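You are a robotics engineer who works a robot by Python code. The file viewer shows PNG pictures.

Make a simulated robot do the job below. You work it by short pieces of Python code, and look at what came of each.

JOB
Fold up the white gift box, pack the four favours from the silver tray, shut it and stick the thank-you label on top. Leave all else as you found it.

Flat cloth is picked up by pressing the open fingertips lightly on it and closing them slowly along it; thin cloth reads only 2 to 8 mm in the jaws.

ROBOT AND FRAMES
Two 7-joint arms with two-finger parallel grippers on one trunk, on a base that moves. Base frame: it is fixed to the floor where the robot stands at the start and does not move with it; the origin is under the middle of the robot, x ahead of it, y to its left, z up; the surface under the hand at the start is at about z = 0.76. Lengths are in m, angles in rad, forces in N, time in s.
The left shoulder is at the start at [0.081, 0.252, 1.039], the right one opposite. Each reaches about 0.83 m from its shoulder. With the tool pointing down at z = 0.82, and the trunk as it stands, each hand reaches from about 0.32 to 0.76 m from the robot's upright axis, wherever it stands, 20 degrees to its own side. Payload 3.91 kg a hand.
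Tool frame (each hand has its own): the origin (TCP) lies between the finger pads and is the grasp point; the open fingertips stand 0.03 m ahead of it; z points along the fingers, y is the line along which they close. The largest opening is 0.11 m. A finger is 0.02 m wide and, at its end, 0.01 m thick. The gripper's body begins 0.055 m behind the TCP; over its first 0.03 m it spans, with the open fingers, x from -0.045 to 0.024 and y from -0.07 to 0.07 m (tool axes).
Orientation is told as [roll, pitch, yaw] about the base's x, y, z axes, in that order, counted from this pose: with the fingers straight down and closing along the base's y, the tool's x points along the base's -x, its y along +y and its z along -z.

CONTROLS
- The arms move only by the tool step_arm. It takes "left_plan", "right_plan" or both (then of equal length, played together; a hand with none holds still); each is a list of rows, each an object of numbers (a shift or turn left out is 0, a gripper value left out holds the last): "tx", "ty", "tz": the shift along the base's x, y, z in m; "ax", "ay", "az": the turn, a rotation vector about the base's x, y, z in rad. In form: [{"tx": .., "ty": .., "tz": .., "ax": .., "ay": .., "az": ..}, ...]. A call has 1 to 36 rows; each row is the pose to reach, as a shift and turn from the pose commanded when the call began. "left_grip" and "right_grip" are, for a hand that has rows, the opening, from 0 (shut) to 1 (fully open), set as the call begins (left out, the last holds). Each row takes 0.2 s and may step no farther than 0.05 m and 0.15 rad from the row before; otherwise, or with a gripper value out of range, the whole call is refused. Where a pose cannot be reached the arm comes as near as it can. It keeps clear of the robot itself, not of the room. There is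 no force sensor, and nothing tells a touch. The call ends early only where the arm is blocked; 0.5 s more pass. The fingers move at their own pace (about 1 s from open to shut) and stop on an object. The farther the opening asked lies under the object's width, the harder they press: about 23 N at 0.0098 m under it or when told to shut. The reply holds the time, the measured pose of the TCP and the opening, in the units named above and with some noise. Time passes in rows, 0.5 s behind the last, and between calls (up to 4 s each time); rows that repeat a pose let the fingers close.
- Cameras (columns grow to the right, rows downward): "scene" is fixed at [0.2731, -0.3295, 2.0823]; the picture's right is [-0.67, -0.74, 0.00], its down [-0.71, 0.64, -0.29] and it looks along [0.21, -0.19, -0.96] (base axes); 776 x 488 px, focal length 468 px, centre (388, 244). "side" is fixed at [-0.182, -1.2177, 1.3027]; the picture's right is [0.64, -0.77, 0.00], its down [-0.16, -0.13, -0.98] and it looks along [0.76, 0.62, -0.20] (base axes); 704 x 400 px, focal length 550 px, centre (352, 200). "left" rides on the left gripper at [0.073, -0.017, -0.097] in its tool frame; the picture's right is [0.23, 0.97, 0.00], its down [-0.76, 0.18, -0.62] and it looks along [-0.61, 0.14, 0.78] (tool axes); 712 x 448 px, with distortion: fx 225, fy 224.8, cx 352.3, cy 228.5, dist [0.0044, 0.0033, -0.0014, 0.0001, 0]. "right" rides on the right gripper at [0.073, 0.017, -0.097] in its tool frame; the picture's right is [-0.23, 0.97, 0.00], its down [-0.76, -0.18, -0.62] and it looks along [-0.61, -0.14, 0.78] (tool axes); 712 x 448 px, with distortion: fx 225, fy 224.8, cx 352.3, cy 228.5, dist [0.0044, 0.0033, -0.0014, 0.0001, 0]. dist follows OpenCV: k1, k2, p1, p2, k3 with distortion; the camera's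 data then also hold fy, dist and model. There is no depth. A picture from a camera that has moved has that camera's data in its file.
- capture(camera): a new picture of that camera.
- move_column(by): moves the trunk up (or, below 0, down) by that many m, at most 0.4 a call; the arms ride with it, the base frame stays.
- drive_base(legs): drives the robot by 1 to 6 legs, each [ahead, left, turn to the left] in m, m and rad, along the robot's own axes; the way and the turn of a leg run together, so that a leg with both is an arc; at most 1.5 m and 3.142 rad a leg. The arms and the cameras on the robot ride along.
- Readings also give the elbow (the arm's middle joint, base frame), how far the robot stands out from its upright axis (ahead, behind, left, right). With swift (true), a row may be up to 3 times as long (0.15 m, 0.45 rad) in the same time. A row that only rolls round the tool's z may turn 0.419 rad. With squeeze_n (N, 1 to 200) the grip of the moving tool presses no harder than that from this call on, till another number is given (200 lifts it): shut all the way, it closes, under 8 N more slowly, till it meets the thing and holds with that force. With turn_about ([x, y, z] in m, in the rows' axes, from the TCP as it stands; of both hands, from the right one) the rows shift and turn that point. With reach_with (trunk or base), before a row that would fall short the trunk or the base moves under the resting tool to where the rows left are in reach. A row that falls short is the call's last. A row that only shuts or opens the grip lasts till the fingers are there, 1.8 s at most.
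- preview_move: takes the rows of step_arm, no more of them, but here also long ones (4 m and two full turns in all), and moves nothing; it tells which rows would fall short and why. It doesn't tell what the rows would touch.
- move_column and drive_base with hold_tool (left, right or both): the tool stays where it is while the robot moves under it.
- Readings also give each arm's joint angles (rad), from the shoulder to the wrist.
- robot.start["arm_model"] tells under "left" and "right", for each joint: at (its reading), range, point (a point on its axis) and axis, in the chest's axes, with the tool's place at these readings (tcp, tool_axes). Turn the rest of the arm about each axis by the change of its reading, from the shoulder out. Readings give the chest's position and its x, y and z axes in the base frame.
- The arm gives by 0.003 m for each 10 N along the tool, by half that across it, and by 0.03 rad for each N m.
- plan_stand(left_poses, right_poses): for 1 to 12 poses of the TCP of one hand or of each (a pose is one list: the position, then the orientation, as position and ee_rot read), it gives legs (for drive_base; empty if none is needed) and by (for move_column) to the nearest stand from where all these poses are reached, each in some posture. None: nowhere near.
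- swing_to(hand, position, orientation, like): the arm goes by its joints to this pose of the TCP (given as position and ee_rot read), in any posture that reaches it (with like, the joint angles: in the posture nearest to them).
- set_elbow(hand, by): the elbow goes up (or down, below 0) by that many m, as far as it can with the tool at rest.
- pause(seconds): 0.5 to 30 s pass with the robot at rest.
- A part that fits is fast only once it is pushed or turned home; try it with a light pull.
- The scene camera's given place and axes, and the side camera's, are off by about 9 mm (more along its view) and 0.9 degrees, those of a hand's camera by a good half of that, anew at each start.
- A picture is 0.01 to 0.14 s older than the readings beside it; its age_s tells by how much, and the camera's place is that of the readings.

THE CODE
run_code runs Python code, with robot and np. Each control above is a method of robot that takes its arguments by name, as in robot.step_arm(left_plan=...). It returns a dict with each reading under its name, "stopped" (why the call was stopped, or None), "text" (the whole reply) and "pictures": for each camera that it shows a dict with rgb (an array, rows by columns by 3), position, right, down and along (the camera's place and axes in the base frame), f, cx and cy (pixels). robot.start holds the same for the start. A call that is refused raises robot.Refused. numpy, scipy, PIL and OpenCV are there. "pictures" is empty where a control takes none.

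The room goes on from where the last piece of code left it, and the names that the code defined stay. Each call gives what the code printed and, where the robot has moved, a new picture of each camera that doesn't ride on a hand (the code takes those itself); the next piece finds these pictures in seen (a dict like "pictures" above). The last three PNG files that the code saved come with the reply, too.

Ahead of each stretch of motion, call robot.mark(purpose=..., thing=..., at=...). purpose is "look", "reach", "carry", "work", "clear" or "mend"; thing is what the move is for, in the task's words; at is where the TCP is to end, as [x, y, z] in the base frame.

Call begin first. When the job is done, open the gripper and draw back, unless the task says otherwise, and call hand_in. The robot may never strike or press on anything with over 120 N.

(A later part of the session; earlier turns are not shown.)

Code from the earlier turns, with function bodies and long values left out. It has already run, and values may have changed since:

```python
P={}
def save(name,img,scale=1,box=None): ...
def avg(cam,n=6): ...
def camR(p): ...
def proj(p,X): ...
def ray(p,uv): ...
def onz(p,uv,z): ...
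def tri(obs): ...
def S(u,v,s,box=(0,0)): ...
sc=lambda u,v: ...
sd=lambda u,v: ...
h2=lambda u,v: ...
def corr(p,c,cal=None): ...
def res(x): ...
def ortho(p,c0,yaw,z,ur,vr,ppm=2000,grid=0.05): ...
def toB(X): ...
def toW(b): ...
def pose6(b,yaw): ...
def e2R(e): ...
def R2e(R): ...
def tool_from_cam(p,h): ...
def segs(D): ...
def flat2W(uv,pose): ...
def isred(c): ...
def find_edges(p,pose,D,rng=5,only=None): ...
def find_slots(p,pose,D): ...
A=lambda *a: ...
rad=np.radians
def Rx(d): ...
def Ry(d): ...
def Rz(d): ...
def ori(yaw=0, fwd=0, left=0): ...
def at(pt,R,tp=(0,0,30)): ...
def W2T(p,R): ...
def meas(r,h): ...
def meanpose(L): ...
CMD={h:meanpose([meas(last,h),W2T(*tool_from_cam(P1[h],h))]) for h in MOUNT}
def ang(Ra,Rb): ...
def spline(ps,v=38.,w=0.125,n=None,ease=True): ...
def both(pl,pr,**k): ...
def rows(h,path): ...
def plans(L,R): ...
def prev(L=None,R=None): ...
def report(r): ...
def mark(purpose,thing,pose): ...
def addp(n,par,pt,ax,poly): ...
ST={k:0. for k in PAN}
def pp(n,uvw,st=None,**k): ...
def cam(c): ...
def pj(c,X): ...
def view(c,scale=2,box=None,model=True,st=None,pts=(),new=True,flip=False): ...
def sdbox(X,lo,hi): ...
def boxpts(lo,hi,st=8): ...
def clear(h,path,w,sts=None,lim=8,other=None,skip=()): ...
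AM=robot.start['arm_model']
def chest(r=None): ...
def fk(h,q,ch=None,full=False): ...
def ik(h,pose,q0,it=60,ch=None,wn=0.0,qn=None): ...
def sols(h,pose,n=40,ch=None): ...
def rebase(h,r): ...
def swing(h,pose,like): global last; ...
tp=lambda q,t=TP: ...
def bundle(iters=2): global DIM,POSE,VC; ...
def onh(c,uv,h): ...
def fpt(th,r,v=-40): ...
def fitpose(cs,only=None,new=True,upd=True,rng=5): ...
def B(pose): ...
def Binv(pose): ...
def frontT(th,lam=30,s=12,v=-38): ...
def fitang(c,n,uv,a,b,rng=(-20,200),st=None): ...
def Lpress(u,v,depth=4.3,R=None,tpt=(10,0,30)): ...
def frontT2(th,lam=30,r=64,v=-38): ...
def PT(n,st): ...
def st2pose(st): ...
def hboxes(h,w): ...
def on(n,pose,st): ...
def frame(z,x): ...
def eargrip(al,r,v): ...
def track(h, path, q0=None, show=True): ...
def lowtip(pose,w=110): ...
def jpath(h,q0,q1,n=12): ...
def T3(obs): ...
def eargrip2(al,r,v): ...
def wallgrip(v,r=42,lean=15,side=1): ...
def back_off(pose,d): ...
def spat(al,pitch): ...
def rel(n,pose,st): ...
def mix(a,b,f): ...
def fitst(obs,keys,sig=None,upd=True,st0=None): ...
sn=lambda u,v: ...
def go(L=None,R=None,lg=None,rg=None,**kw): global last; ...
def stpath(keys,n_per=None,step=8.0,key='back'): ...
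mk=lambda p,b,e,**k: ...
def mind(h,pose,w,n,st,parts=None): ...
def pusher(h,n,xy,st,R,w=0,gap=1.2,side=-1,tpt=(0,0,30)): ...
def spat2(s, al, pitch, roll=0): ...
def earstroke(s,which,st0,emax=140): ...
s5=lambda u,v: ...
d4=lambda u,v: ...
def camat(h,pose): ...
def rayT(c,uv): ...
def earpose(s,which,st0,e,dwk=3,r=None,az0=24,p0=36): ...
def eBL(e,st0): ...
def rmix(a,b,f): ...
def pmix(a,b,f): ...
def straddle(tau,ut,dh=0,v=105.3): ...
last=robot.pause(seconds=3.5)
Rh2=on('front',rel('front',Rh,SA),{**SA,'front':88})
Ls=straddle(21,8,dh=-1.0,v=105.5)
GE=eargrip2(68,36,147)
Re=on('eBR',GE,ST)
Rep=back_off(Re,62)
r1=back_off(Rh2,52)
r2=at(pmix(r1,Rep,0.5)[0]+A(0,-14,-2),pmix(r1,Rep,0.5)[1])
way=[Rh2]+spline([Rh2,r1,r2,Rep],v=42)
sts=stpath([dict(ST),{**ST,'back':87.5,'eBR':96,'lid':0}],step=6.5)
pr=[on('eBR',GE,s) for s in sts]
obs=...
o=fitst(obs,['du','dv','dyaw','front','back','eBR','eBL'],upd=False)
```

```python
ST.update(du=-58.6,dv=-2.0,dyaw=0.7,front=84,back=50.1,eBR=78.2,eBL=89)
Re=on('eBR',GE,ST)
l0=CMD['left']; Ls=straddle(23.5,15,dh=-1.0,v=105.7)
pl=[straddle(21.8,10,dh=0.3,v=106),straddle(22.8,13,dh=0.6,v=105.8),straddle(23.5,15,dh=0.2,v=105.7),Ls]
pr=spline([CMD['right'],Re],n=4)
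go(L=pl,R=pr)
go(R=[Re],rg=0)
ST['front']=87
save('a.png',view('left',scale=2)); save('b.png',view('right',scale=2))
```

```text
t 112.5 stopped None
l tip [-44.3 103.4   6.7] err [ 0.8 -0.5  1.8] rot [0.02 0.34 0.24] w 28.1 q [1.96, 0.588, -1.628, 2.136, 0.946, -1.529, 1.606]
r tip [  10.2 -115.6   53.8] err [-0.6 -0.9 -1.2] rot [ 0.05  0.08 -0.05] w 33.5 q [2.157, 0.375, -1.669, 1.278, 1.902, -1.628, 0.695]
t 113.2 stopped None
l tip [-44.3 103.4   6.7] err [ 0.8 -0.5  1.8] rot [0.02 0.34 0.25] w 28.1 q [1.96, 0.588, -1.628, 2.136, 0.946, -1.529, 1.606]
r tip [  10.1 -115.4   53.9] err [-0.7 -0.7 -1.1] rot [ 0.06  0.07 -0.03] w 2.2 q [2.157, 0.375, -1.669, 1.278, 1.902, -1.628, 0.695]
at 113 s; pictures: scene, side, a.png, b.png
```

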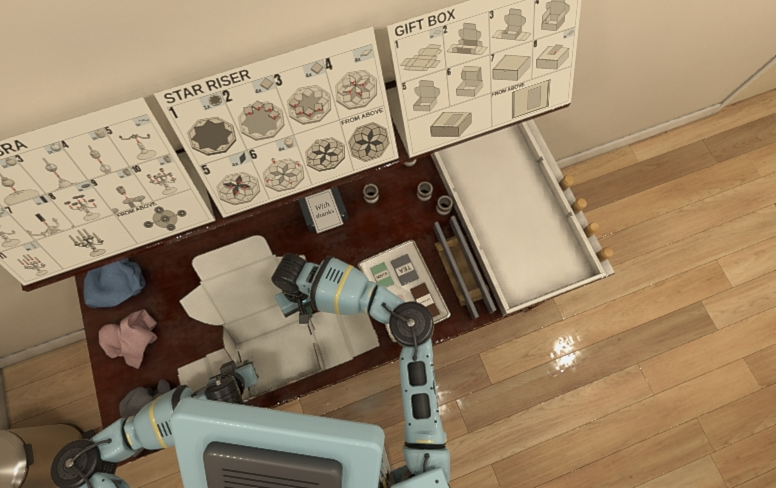

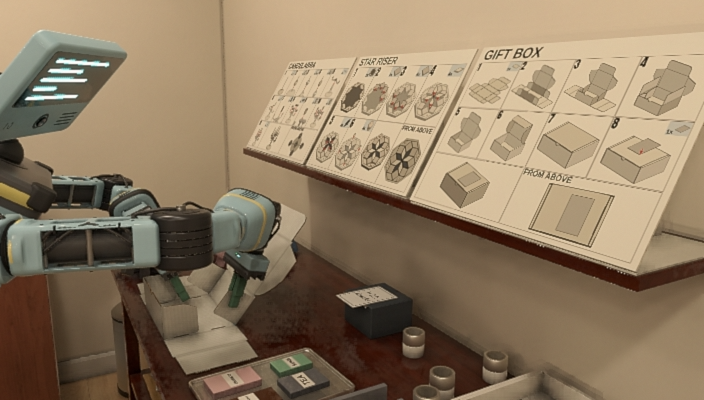

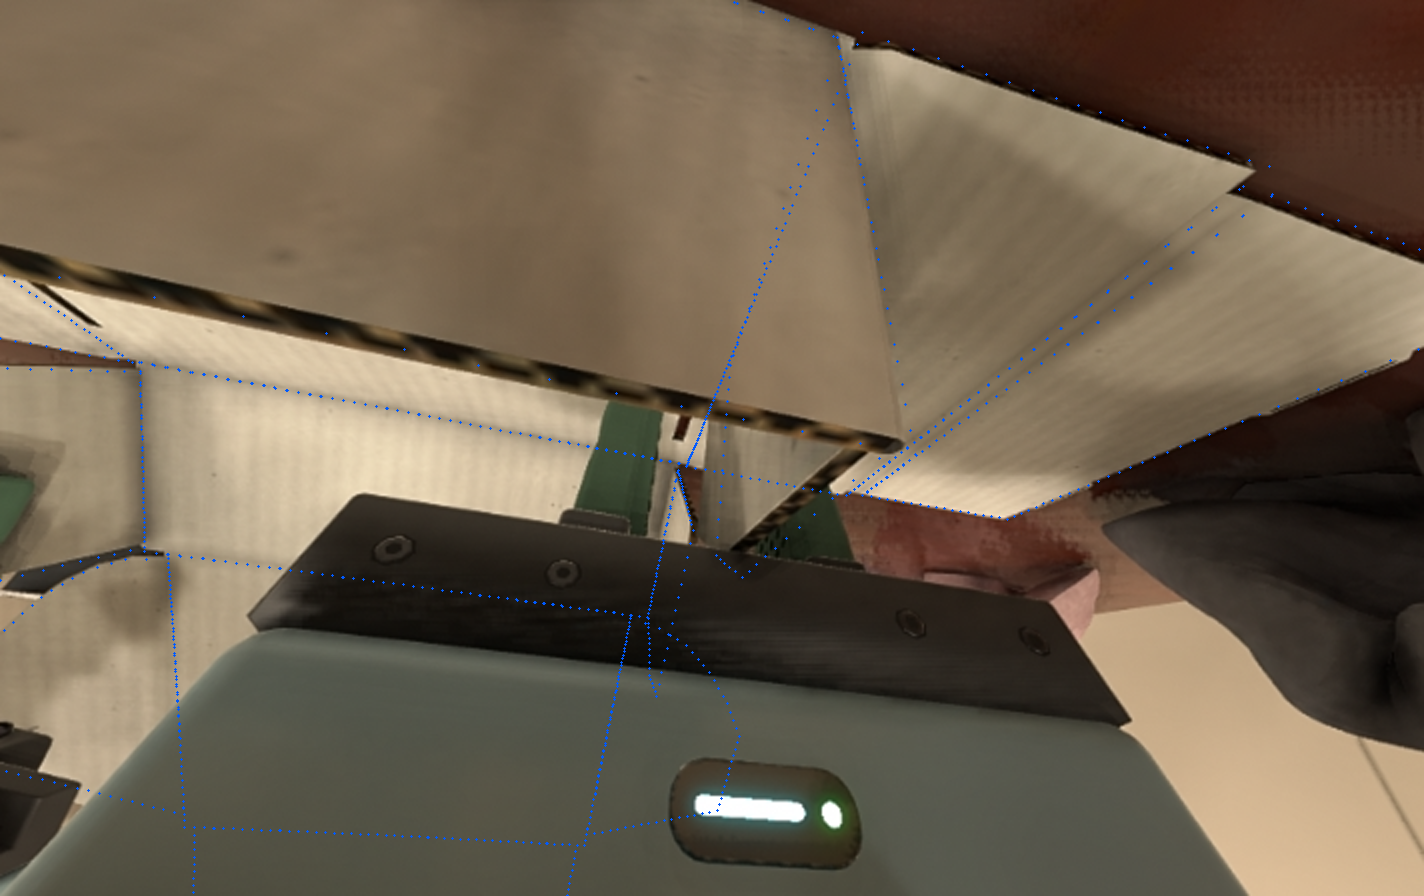

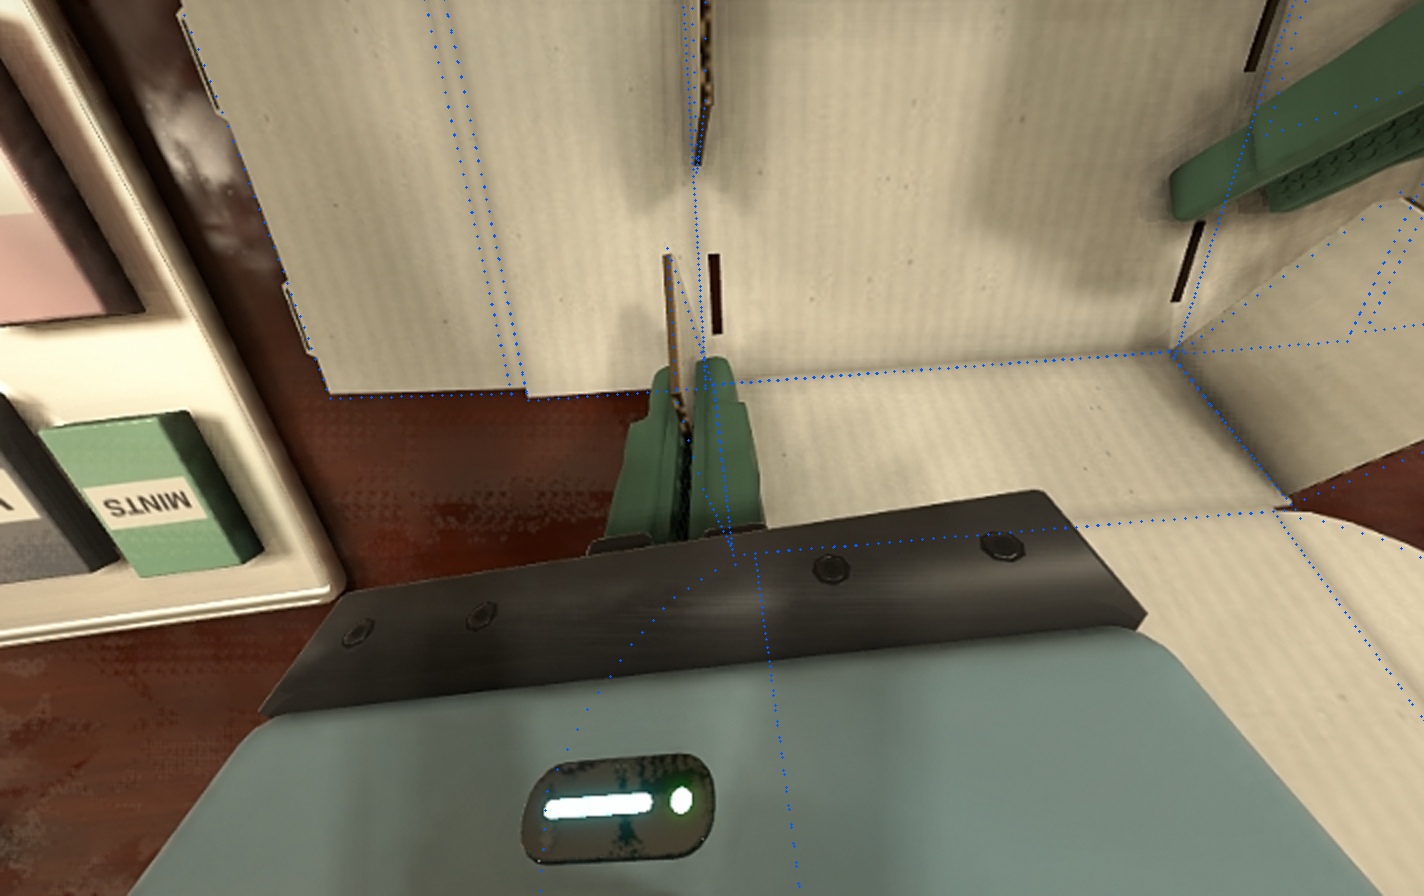

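```python
sts=stpath([dict(ST),{**ST,'back':88.5,'eBR':97,'lid':0}],step=6.0)
pr=[on('eBR',GE,s) for s in sts]
prev(R=pr)
mark('work','white gift box: raise the back wall',pr[-1])
go(R=pr)
ST.update(back=88.5,eBR=97,lid=0)
save('a.png',view('left',scale=2)); save('b.png',view('right',scale=2)); save('c.png',view('side',scale=4,box=(110,170,310,380)))
```

```text
preview: every row is in reach
t 115.1 stopped None
l tip [-45.3 103.2   7.3] err [-0.3 -0.6  2.4] rot [-0.11  0.29  0.13] w 28.1 q [1.955, 0.588, -1.632, 2.135, 0.942, -1.524, 1.606]
r tip [ -21.8 -101.8   39.3] err [-0.1 -0.4  1.2] rot [-0.    0.24  0.04] w 2.2 q [2.25, 0.496, -1.829, 2.004, 1.204, -1.368, 1.674]
at 115 s; pictures: scene, side, a.png, b.png, c.png
```

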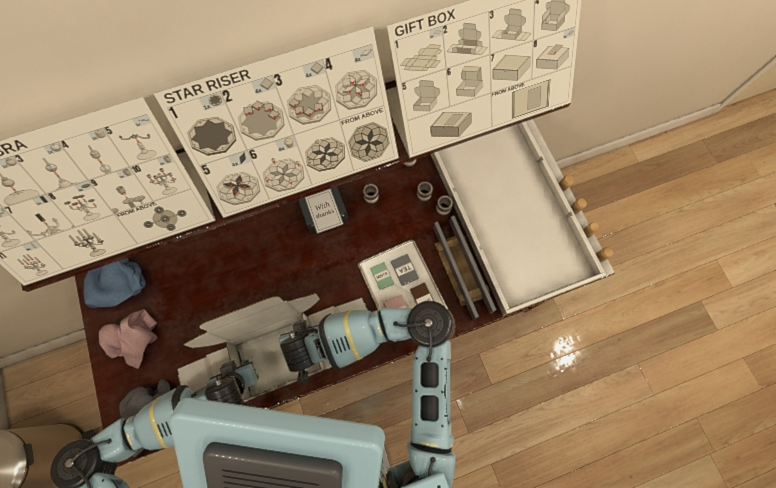

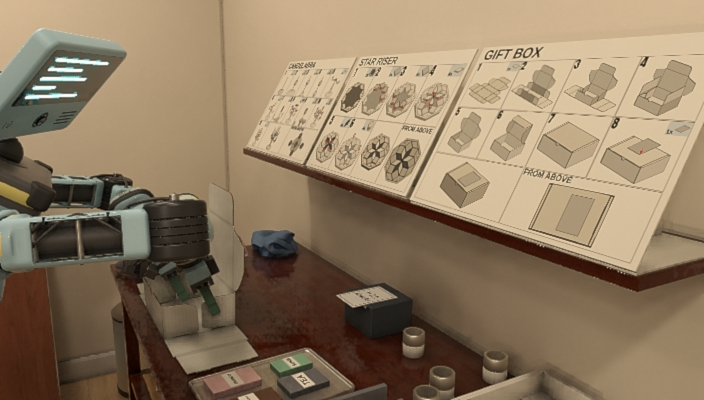

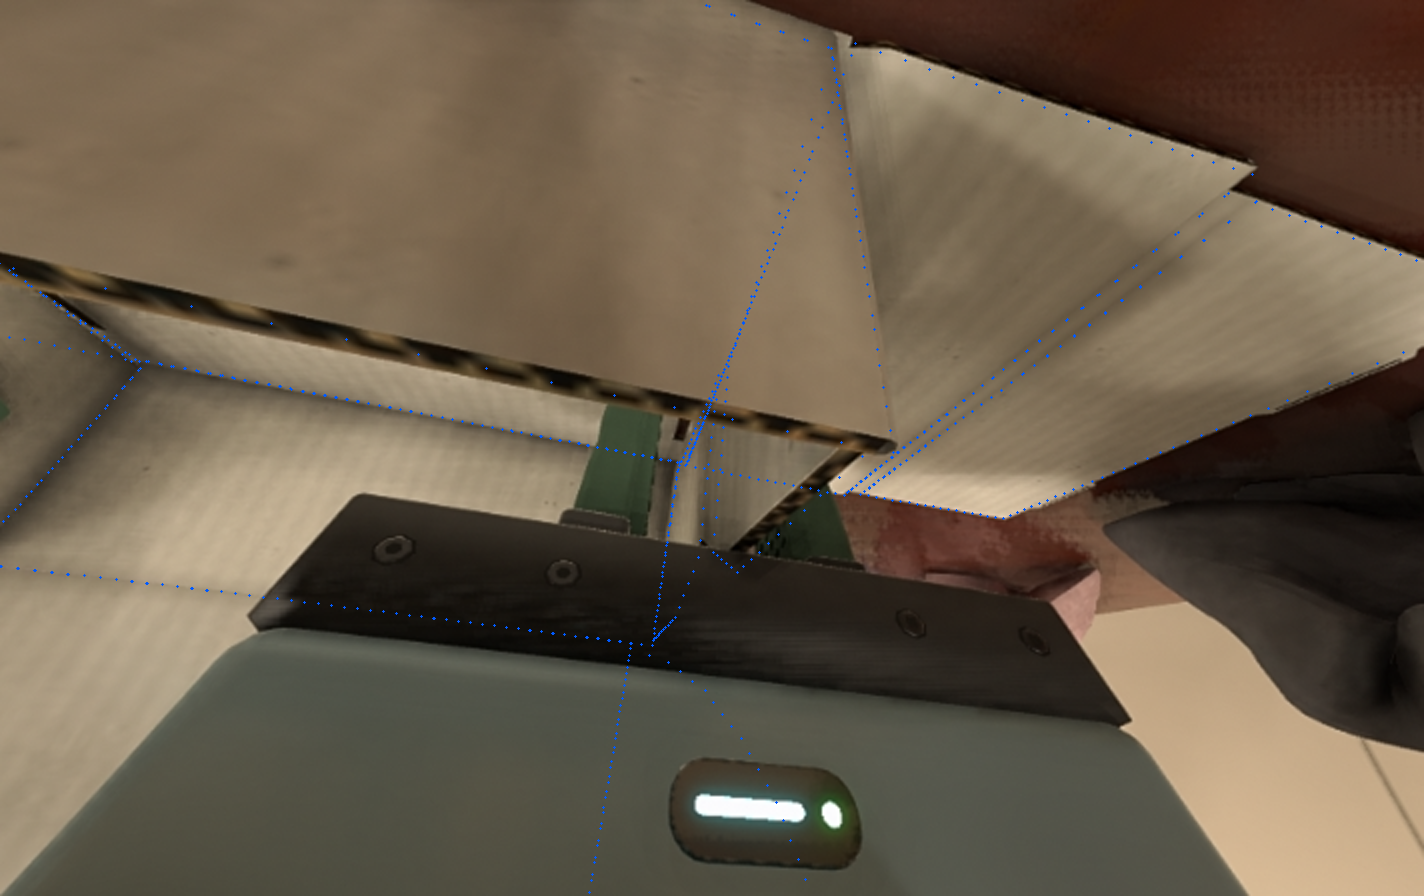

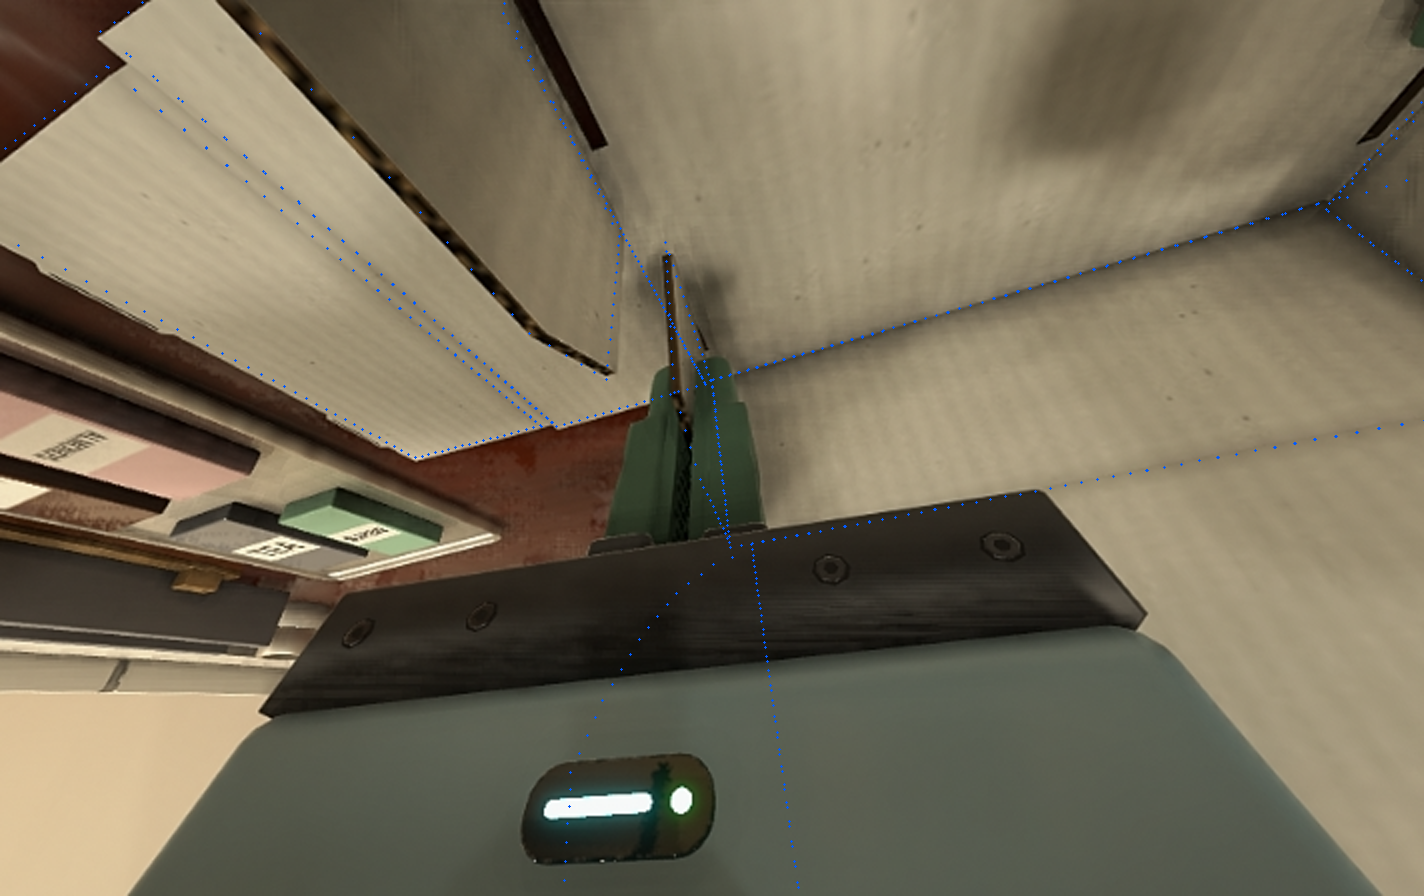

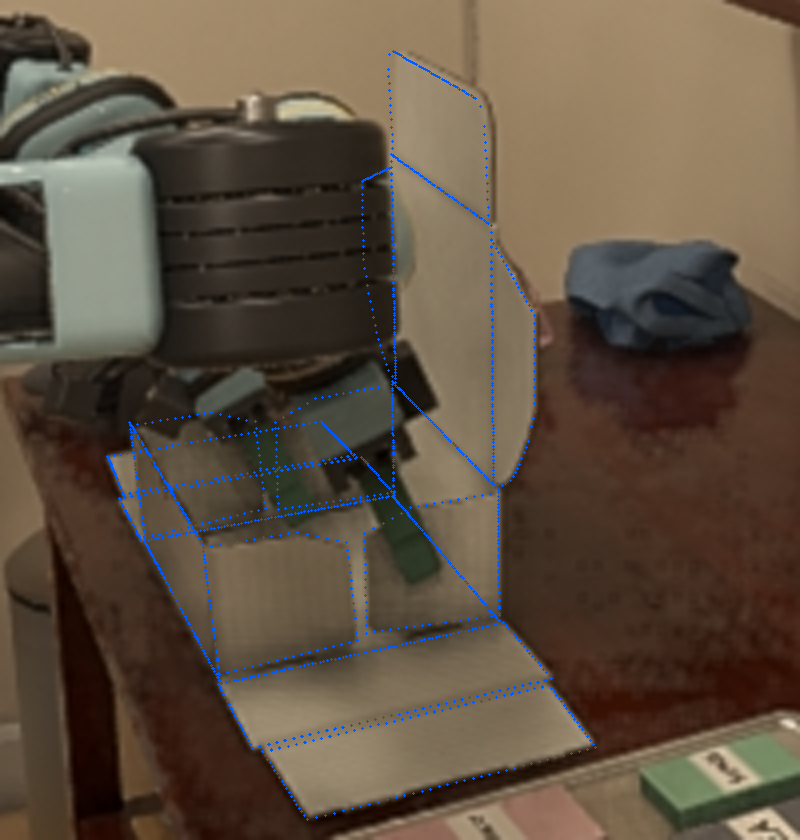

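```python
mark('work','white gift box: pinch both left ears',Ls)
go(L=[Ls],lg=0)
print(last['left_gripper_width'])
save('a.png',view('left',scale=2)); save('b.png',view('right',scale=2))
```

```text
t 115.9 stopped None
l tip [-44.9 103.1   7.4] err [ 0.2 -0.7  2.5] rot [-0.15  0.4   0.11] w 2.4 q [1.955, 0.59, -1.63, 2.133, 0.944, -1.522, 1.602]
r tip [ -21.7 -102.    39.2] err [ 0.1 -0.6  1.2] rot [0.01 0.38 0.07] w 2.2 q [2.25, 0.494, -1.827, 2.0, 1.208, -1.37, 1.67]
0.0024
at 116 s; pictures: scene, side, a.png, b.png
```

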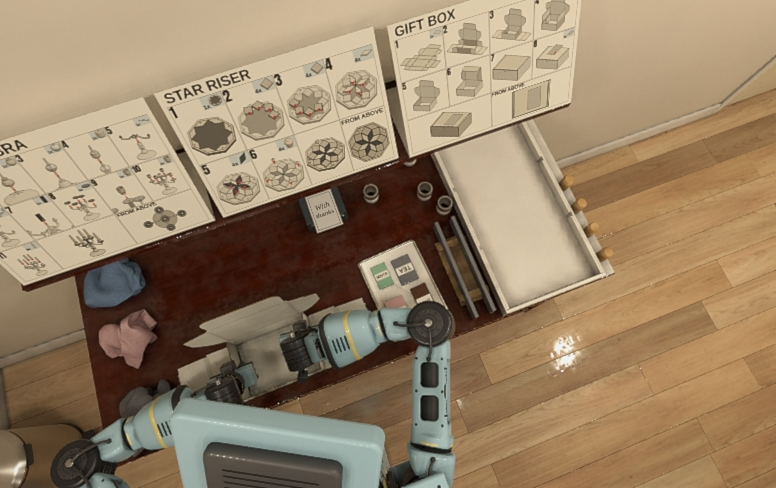

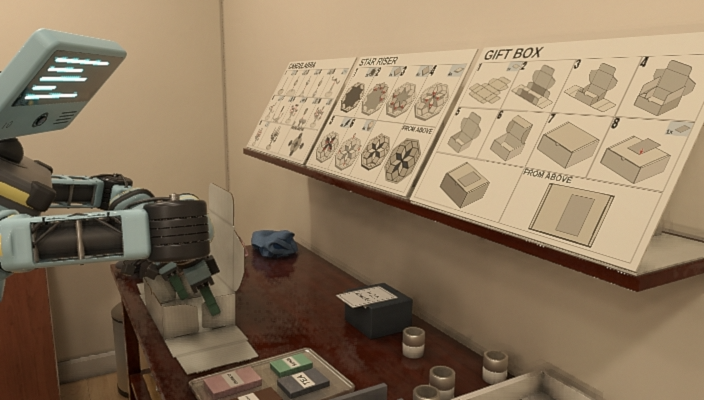

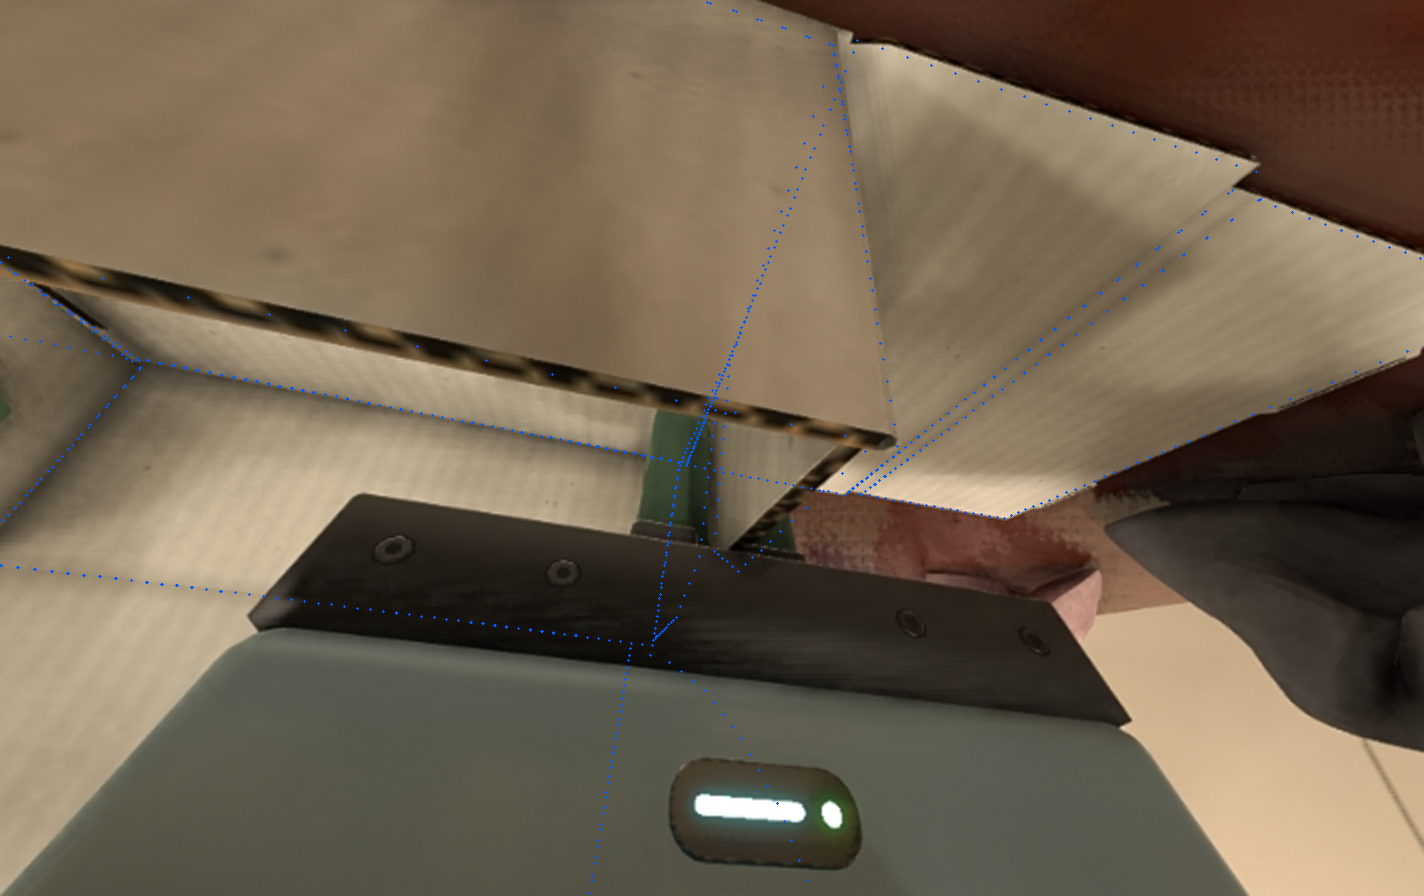

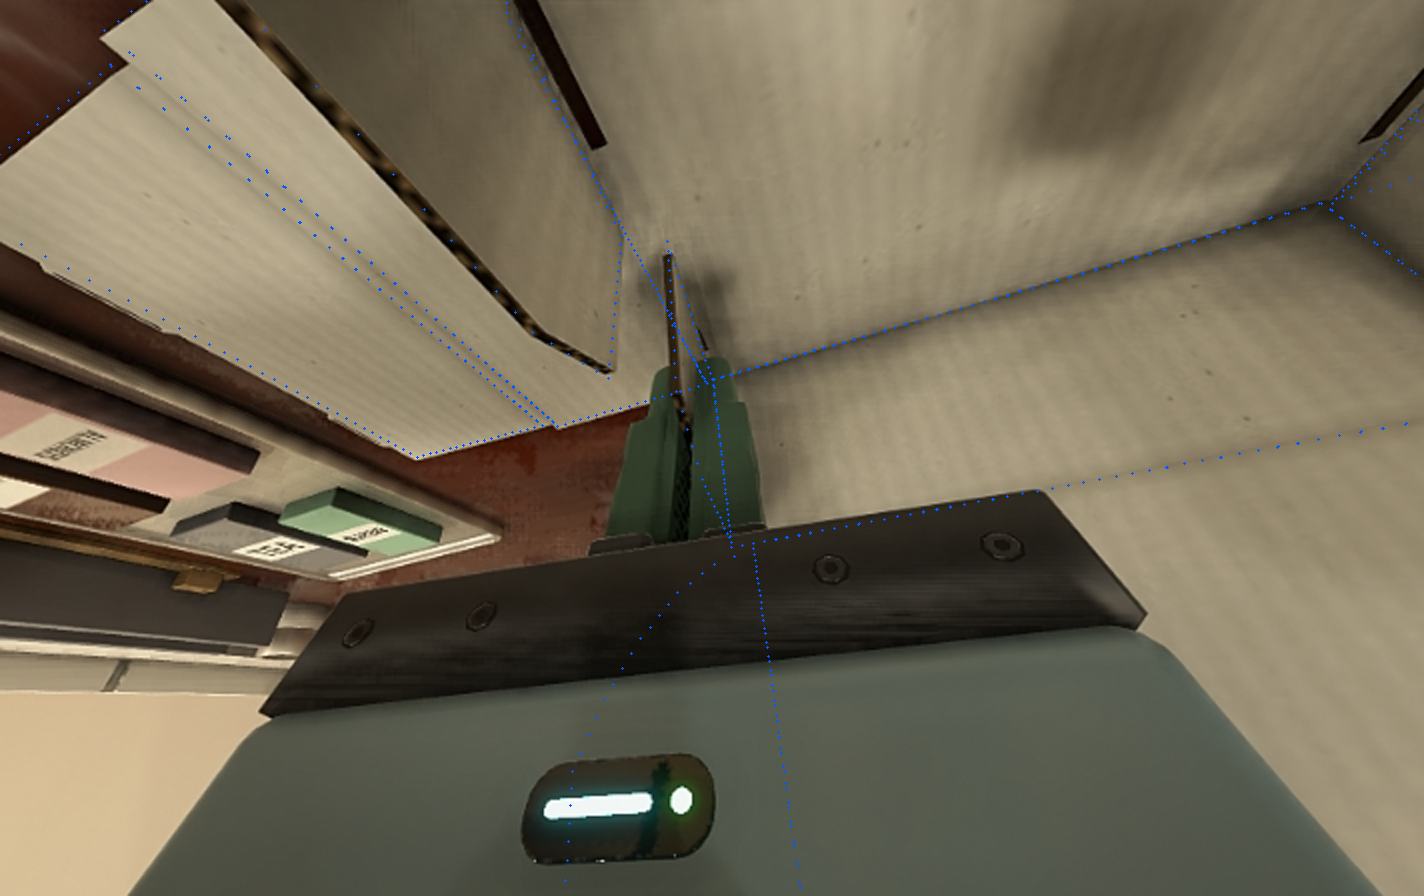

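```python
ST.update(eFL=90,eBL=90,front=87.5,back=88)
def tilt(st,a,pv,ph=2.0):
    # roll the whole blank by a (deg, about box u axis) round the line v=pv,h=ph of the box frame; returns state and a pose map
    Rw=Rz(st['dyaw']); o=A(st['du'],st['dv'],0); piv=Rw@A(0,pv,ph)+o; Rr=Rw@Rx(a)@Rw.T
    c=Rr@(o+A(0,0,st['dh'])-piv)+piv
    s={**st,'roll':a,'du':c[0],'dv':c[1],'dh':c[2]}
    if pv>0: s['outL']=st['outL']+abs(a)
    return s,(lambda pose:(Rr@(pose[0]-piv)+piv,Rr@pose[1]))
def sidepose(s,y,h,p,w=0,corner=0,u=0,fwd=6):
    # s=-1 right, +1 left; (y,h): place of the tip centre (corner=0), of the inner finger's pad corner (+1) or of the outer finger's (-1)
    R=Rx(-s*(90-p))@ori(0,fwd); e=A(0,-s*np.sin(rad(p)),np.cos(rad(p)))
    return B(at(A(u,s*y,h)-e*corner*w/2,R))
ST9,f9=tilt(ST,-9,115)
print(np.round(pp('inR',A(0,-273,0),ST9)),np.round(pp('outL',A(0,187,0),ST9)))
Rin=sidepose(-1,252,11,50); Rpi=back_off(Rin,78)
r0=CMD['right']; r1=back_off(r0,52)
r2=at(A(-50,-200,125),pmix(r0,Rpi,0.5)[1])
pr=spline([r0,r1,r2,Rpi],v=40); n=len(pr)
aa=np.interp(np.arange(1,n+1),[0,3,n-1,n],[0,0,-8.6,-9])
stl=[tilt(ST,a,115)[0] for a in aa]; pl=[tilt(ST,a,115)[1](Ls) for a in aa]
for p,a in zip(pr,aa): print(np.round(tp(p,(0,0,30))),round(a,1))
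clear('right',pr,16,[{**s,'eBR':90} for s in stl],other=(pl,2),lim=14)
clear('right',[back_off(Rin,d) for d in (60,40,20,0)],0,ST9,lim=14)
q=track('right',pr+[Rin]); q=track('left',pl[-1:])
prev(L=pl,R=pr)
for k,b in hboxes('right',0).items(): X=boxpts(*b)@Rin[1].T+Rin[0]; print(k,np.round(X[X[:,2].argmin()]))
```

```text
[ -55. -270.   62.] [-61. 185.   2.]
[ -30. -100.   60.] 0.0
[-40. -99.  88.] 0.0
[ -44. -114.  104.] 0.0
[ -46. -148.  116.] -1.4
[ -49. -186.  124.] -2.9
[ -52. -216.  124.] -4.3
[ -55. -244.  115.] -5.7
[ -59. -273.   98.] -7.2
[ -62. -294.   80.] -8.6
[ -63. -304.   70.] -9.0
clear right {('tip+', 'eBR'): (13.7, 0), ('tip-', 'eBR'): (-0.5, 0)}
clear right {('tip+', 'inR'): (12.0, 1), ('fin+', 'inR'): (6.0, 2), ('tip+', 'table'): (10.2, 3), ('tip-', 'table'): (3.7, 3)}
[ 2.28  0.5  -1.8   2.04  1.24 -1.4   1.69] err 0.0 wrist [-107.  -91.  266.] elbow [-154. -390.  326.]
[ 2.34  0.51 -1.76  2.07  1.31 -1.44  1.69] err 0.0 wrist [-116.  -92.  294.] elbow [-158. -394.  342.]
[ 2.34  0.63 -1.72  2.12  1.37 -1.36  1.6 ] err 0.0 wrist [-113. -129.  312.] elbow [-178. -430.  341.]
[ 2.33  0.81 -1.68  2.16  1.45 -1.29  1.45] err 0.0 wrist [-109. -186.  324.] elbow [-213. -477.  334.]
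[ 2.31  0.99 -1.64  2.16  1.56 -1.21  1.26] err 0.0 wrist [-104. -247.  328.] elbow [-254. -517.  323.]
[ 2.28  1.12 -1.62  2.13  1.68 -1.15  1.06] err 0.0 wrist [ -99. -299.  322.] elbow [-289. -542.  311.]
[ 2.22  1.22 -1.61  2.09  1.8  -1.1   0.86] err 0.0 wrist [ -94. -347.  305.] elbow [-320. -558.  300.]
[ 2.15  1.3  -1.61  2.01  1.95 -1.06  0.62] err 0.0 wrist [ -90. -394.  278.] elbow [-345. -568.  289.]
[ 2.09  1.35 -1.62  1.94  2.07 -1.04  0.44] err 0.0 wrist [ -86. -429.  252.] elbow [-358. -572.  283.]
[ 2.06  1.36 -1.63  1.9   2.13 -1.04  0.35] err 0.0 wrist [ -84. -445.  238.] elbow [-362. -574.  279.]
[ 1.97  1.23 -1.7   1.9   2.03 -0.85  0.41] err 0.0 wrist [ -77. -395.  179.] elbow [-325. -559.  262.]
[ 1.91  0.7  -1.6   2.18  0.91 -1.37  1.6 ] err 0.0 wrist [-133.  135.  206.] elbow [-184.  439.  226.]
preview: every row is in reach
tip+ [ -66. -253.   10.]
fin+ [ -70. -271.   31.]
tip- [ -66. -261.    4.]
fin- [ -70. -284.   21.]
body [ -87. -355.   34.]
block [ -40. -325.   65.]
cam [-166. -325.   89.]
neck [-107. -371.   90.]
wrist [-120. -403.  113.]
at 116 s; pictures: scene, side
```

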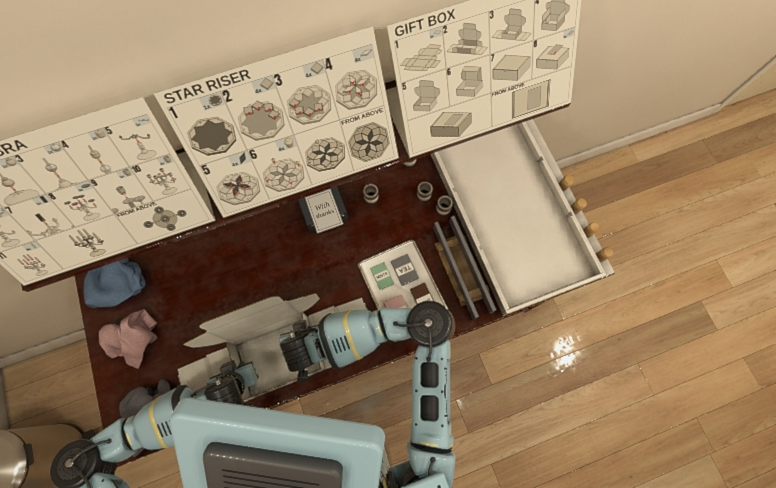

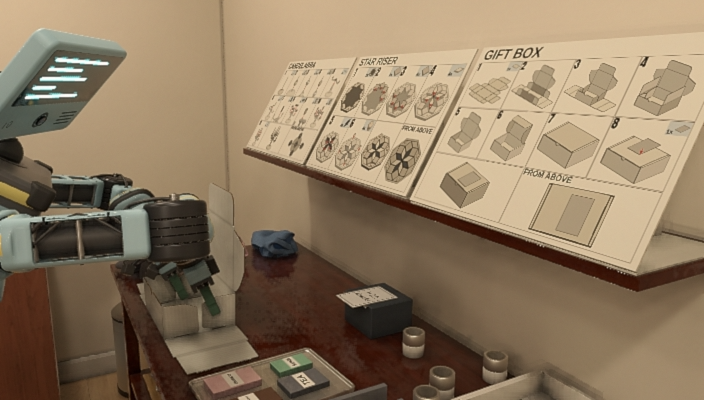

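```python
mark('clear','white gift box: right back ear',r1)
go(R=[r0],rg=16)
save('b.png',view('right',scale=2)); save('c.png',view('side',scale=4,box=(110,170,310,380)))
```

```text
t 116.5 stopped None
l tip [-44.7 102.6   6.9] err [ 0.4 -1.2  2. ] rot [-0.13  0.4   0.02] w 2.6 q [1.955, 0.59, -1.632, 2.133, 0.944, -1.522, 1.602]
r tip [ -21.1 -102.4   39.4] err [ 0.4 -0.9  1.3] rot [-0.23 -0.17  0.03] w 16.4 q [2.25, 0.492, -1.829, 2.005, 1.199, -1.374, 1.677]
at 117 s; pictures: scene, side, b.png, c.png
```

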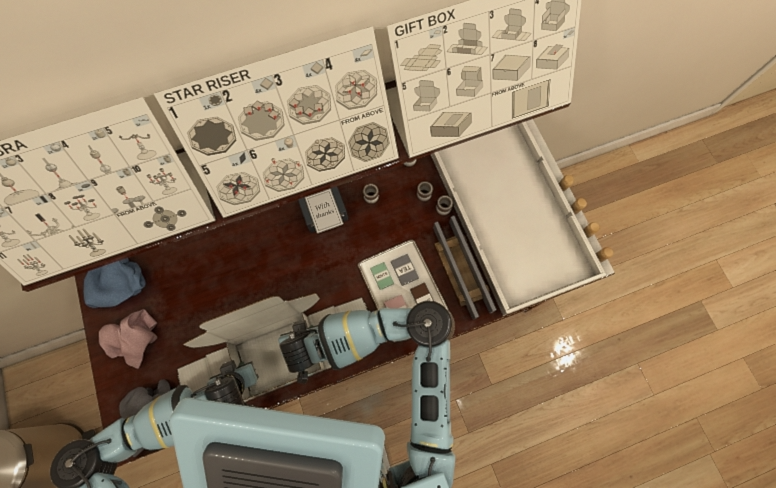

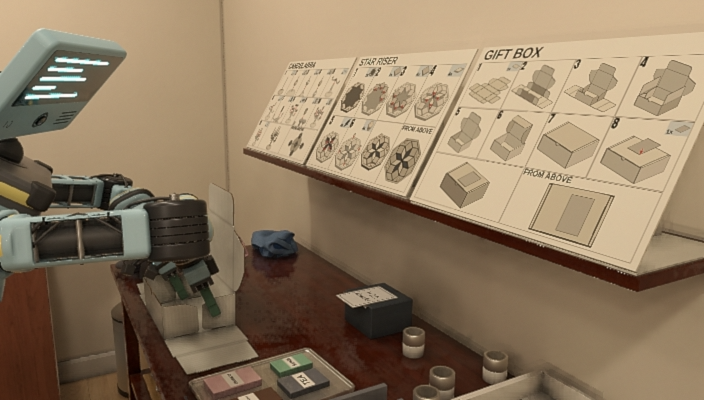

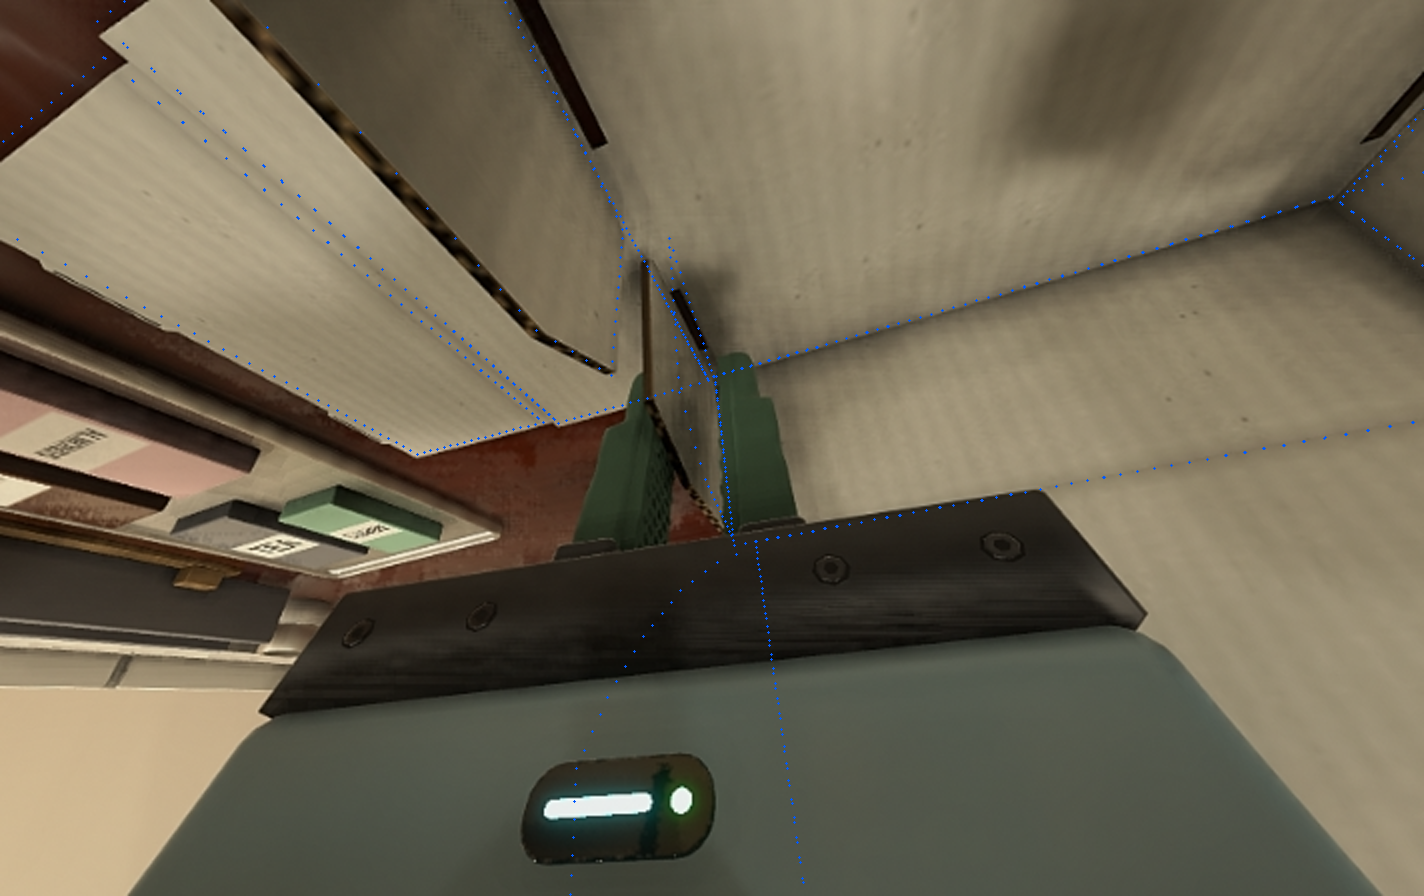

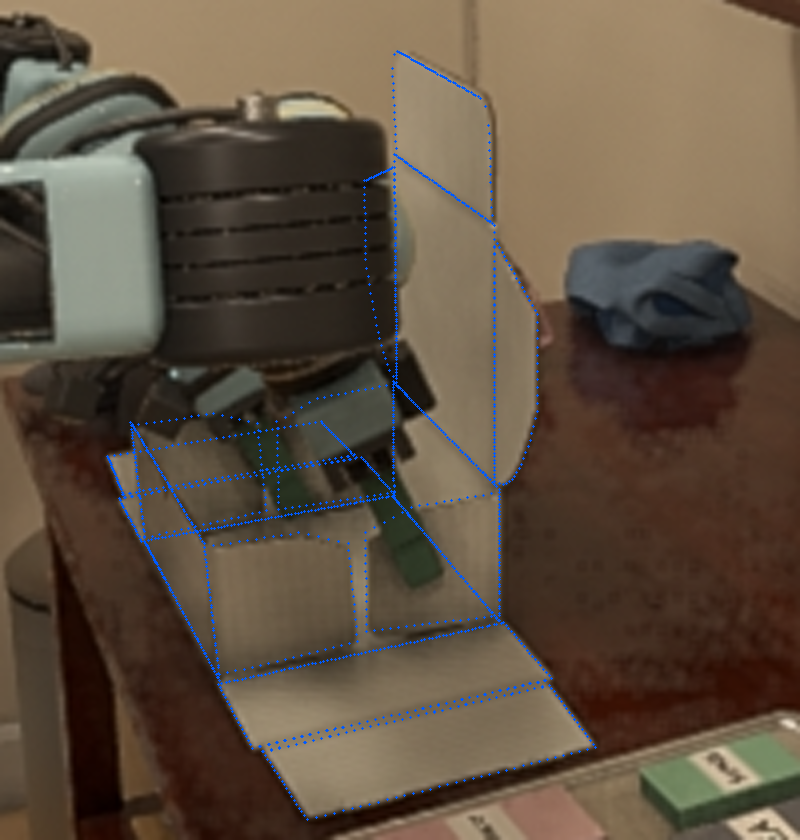

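```python
ST['eBR']=82
mark('reach','white gift box: under the right side wall',Rin)
go(L=pl,R=pr)
ST9,f9=tilt(ST,-9,115)
save('a.png',view('right',scale=2,st=ST9)); save('b.png',view('side',scale=4,box=(110,170,310,380),st=ST9)); save('c.png',view('left',scale=2,st=ST9))
```

```text
t 119.0 stopped None
l tip [-44.9 103.6   7.6] err [ 0.1 -0.9  1.3] rot [0.16 0.34 0.01] w 2.6 q [1.904, 0.693, -1.587, 2.178, 0.918, -1.377, 1.595]
r tip [ -63.1 -304.8   70.7] err [-0.1 -0.9  0.3] rot [-0.06 -0.25  0.13] w 16.4 q [1.997, 1.361, -1.56, 1.897, 2.115, -1.054, 0.349]
at 119 s; pictures: scene, side, a.png, b.png, c.png
```

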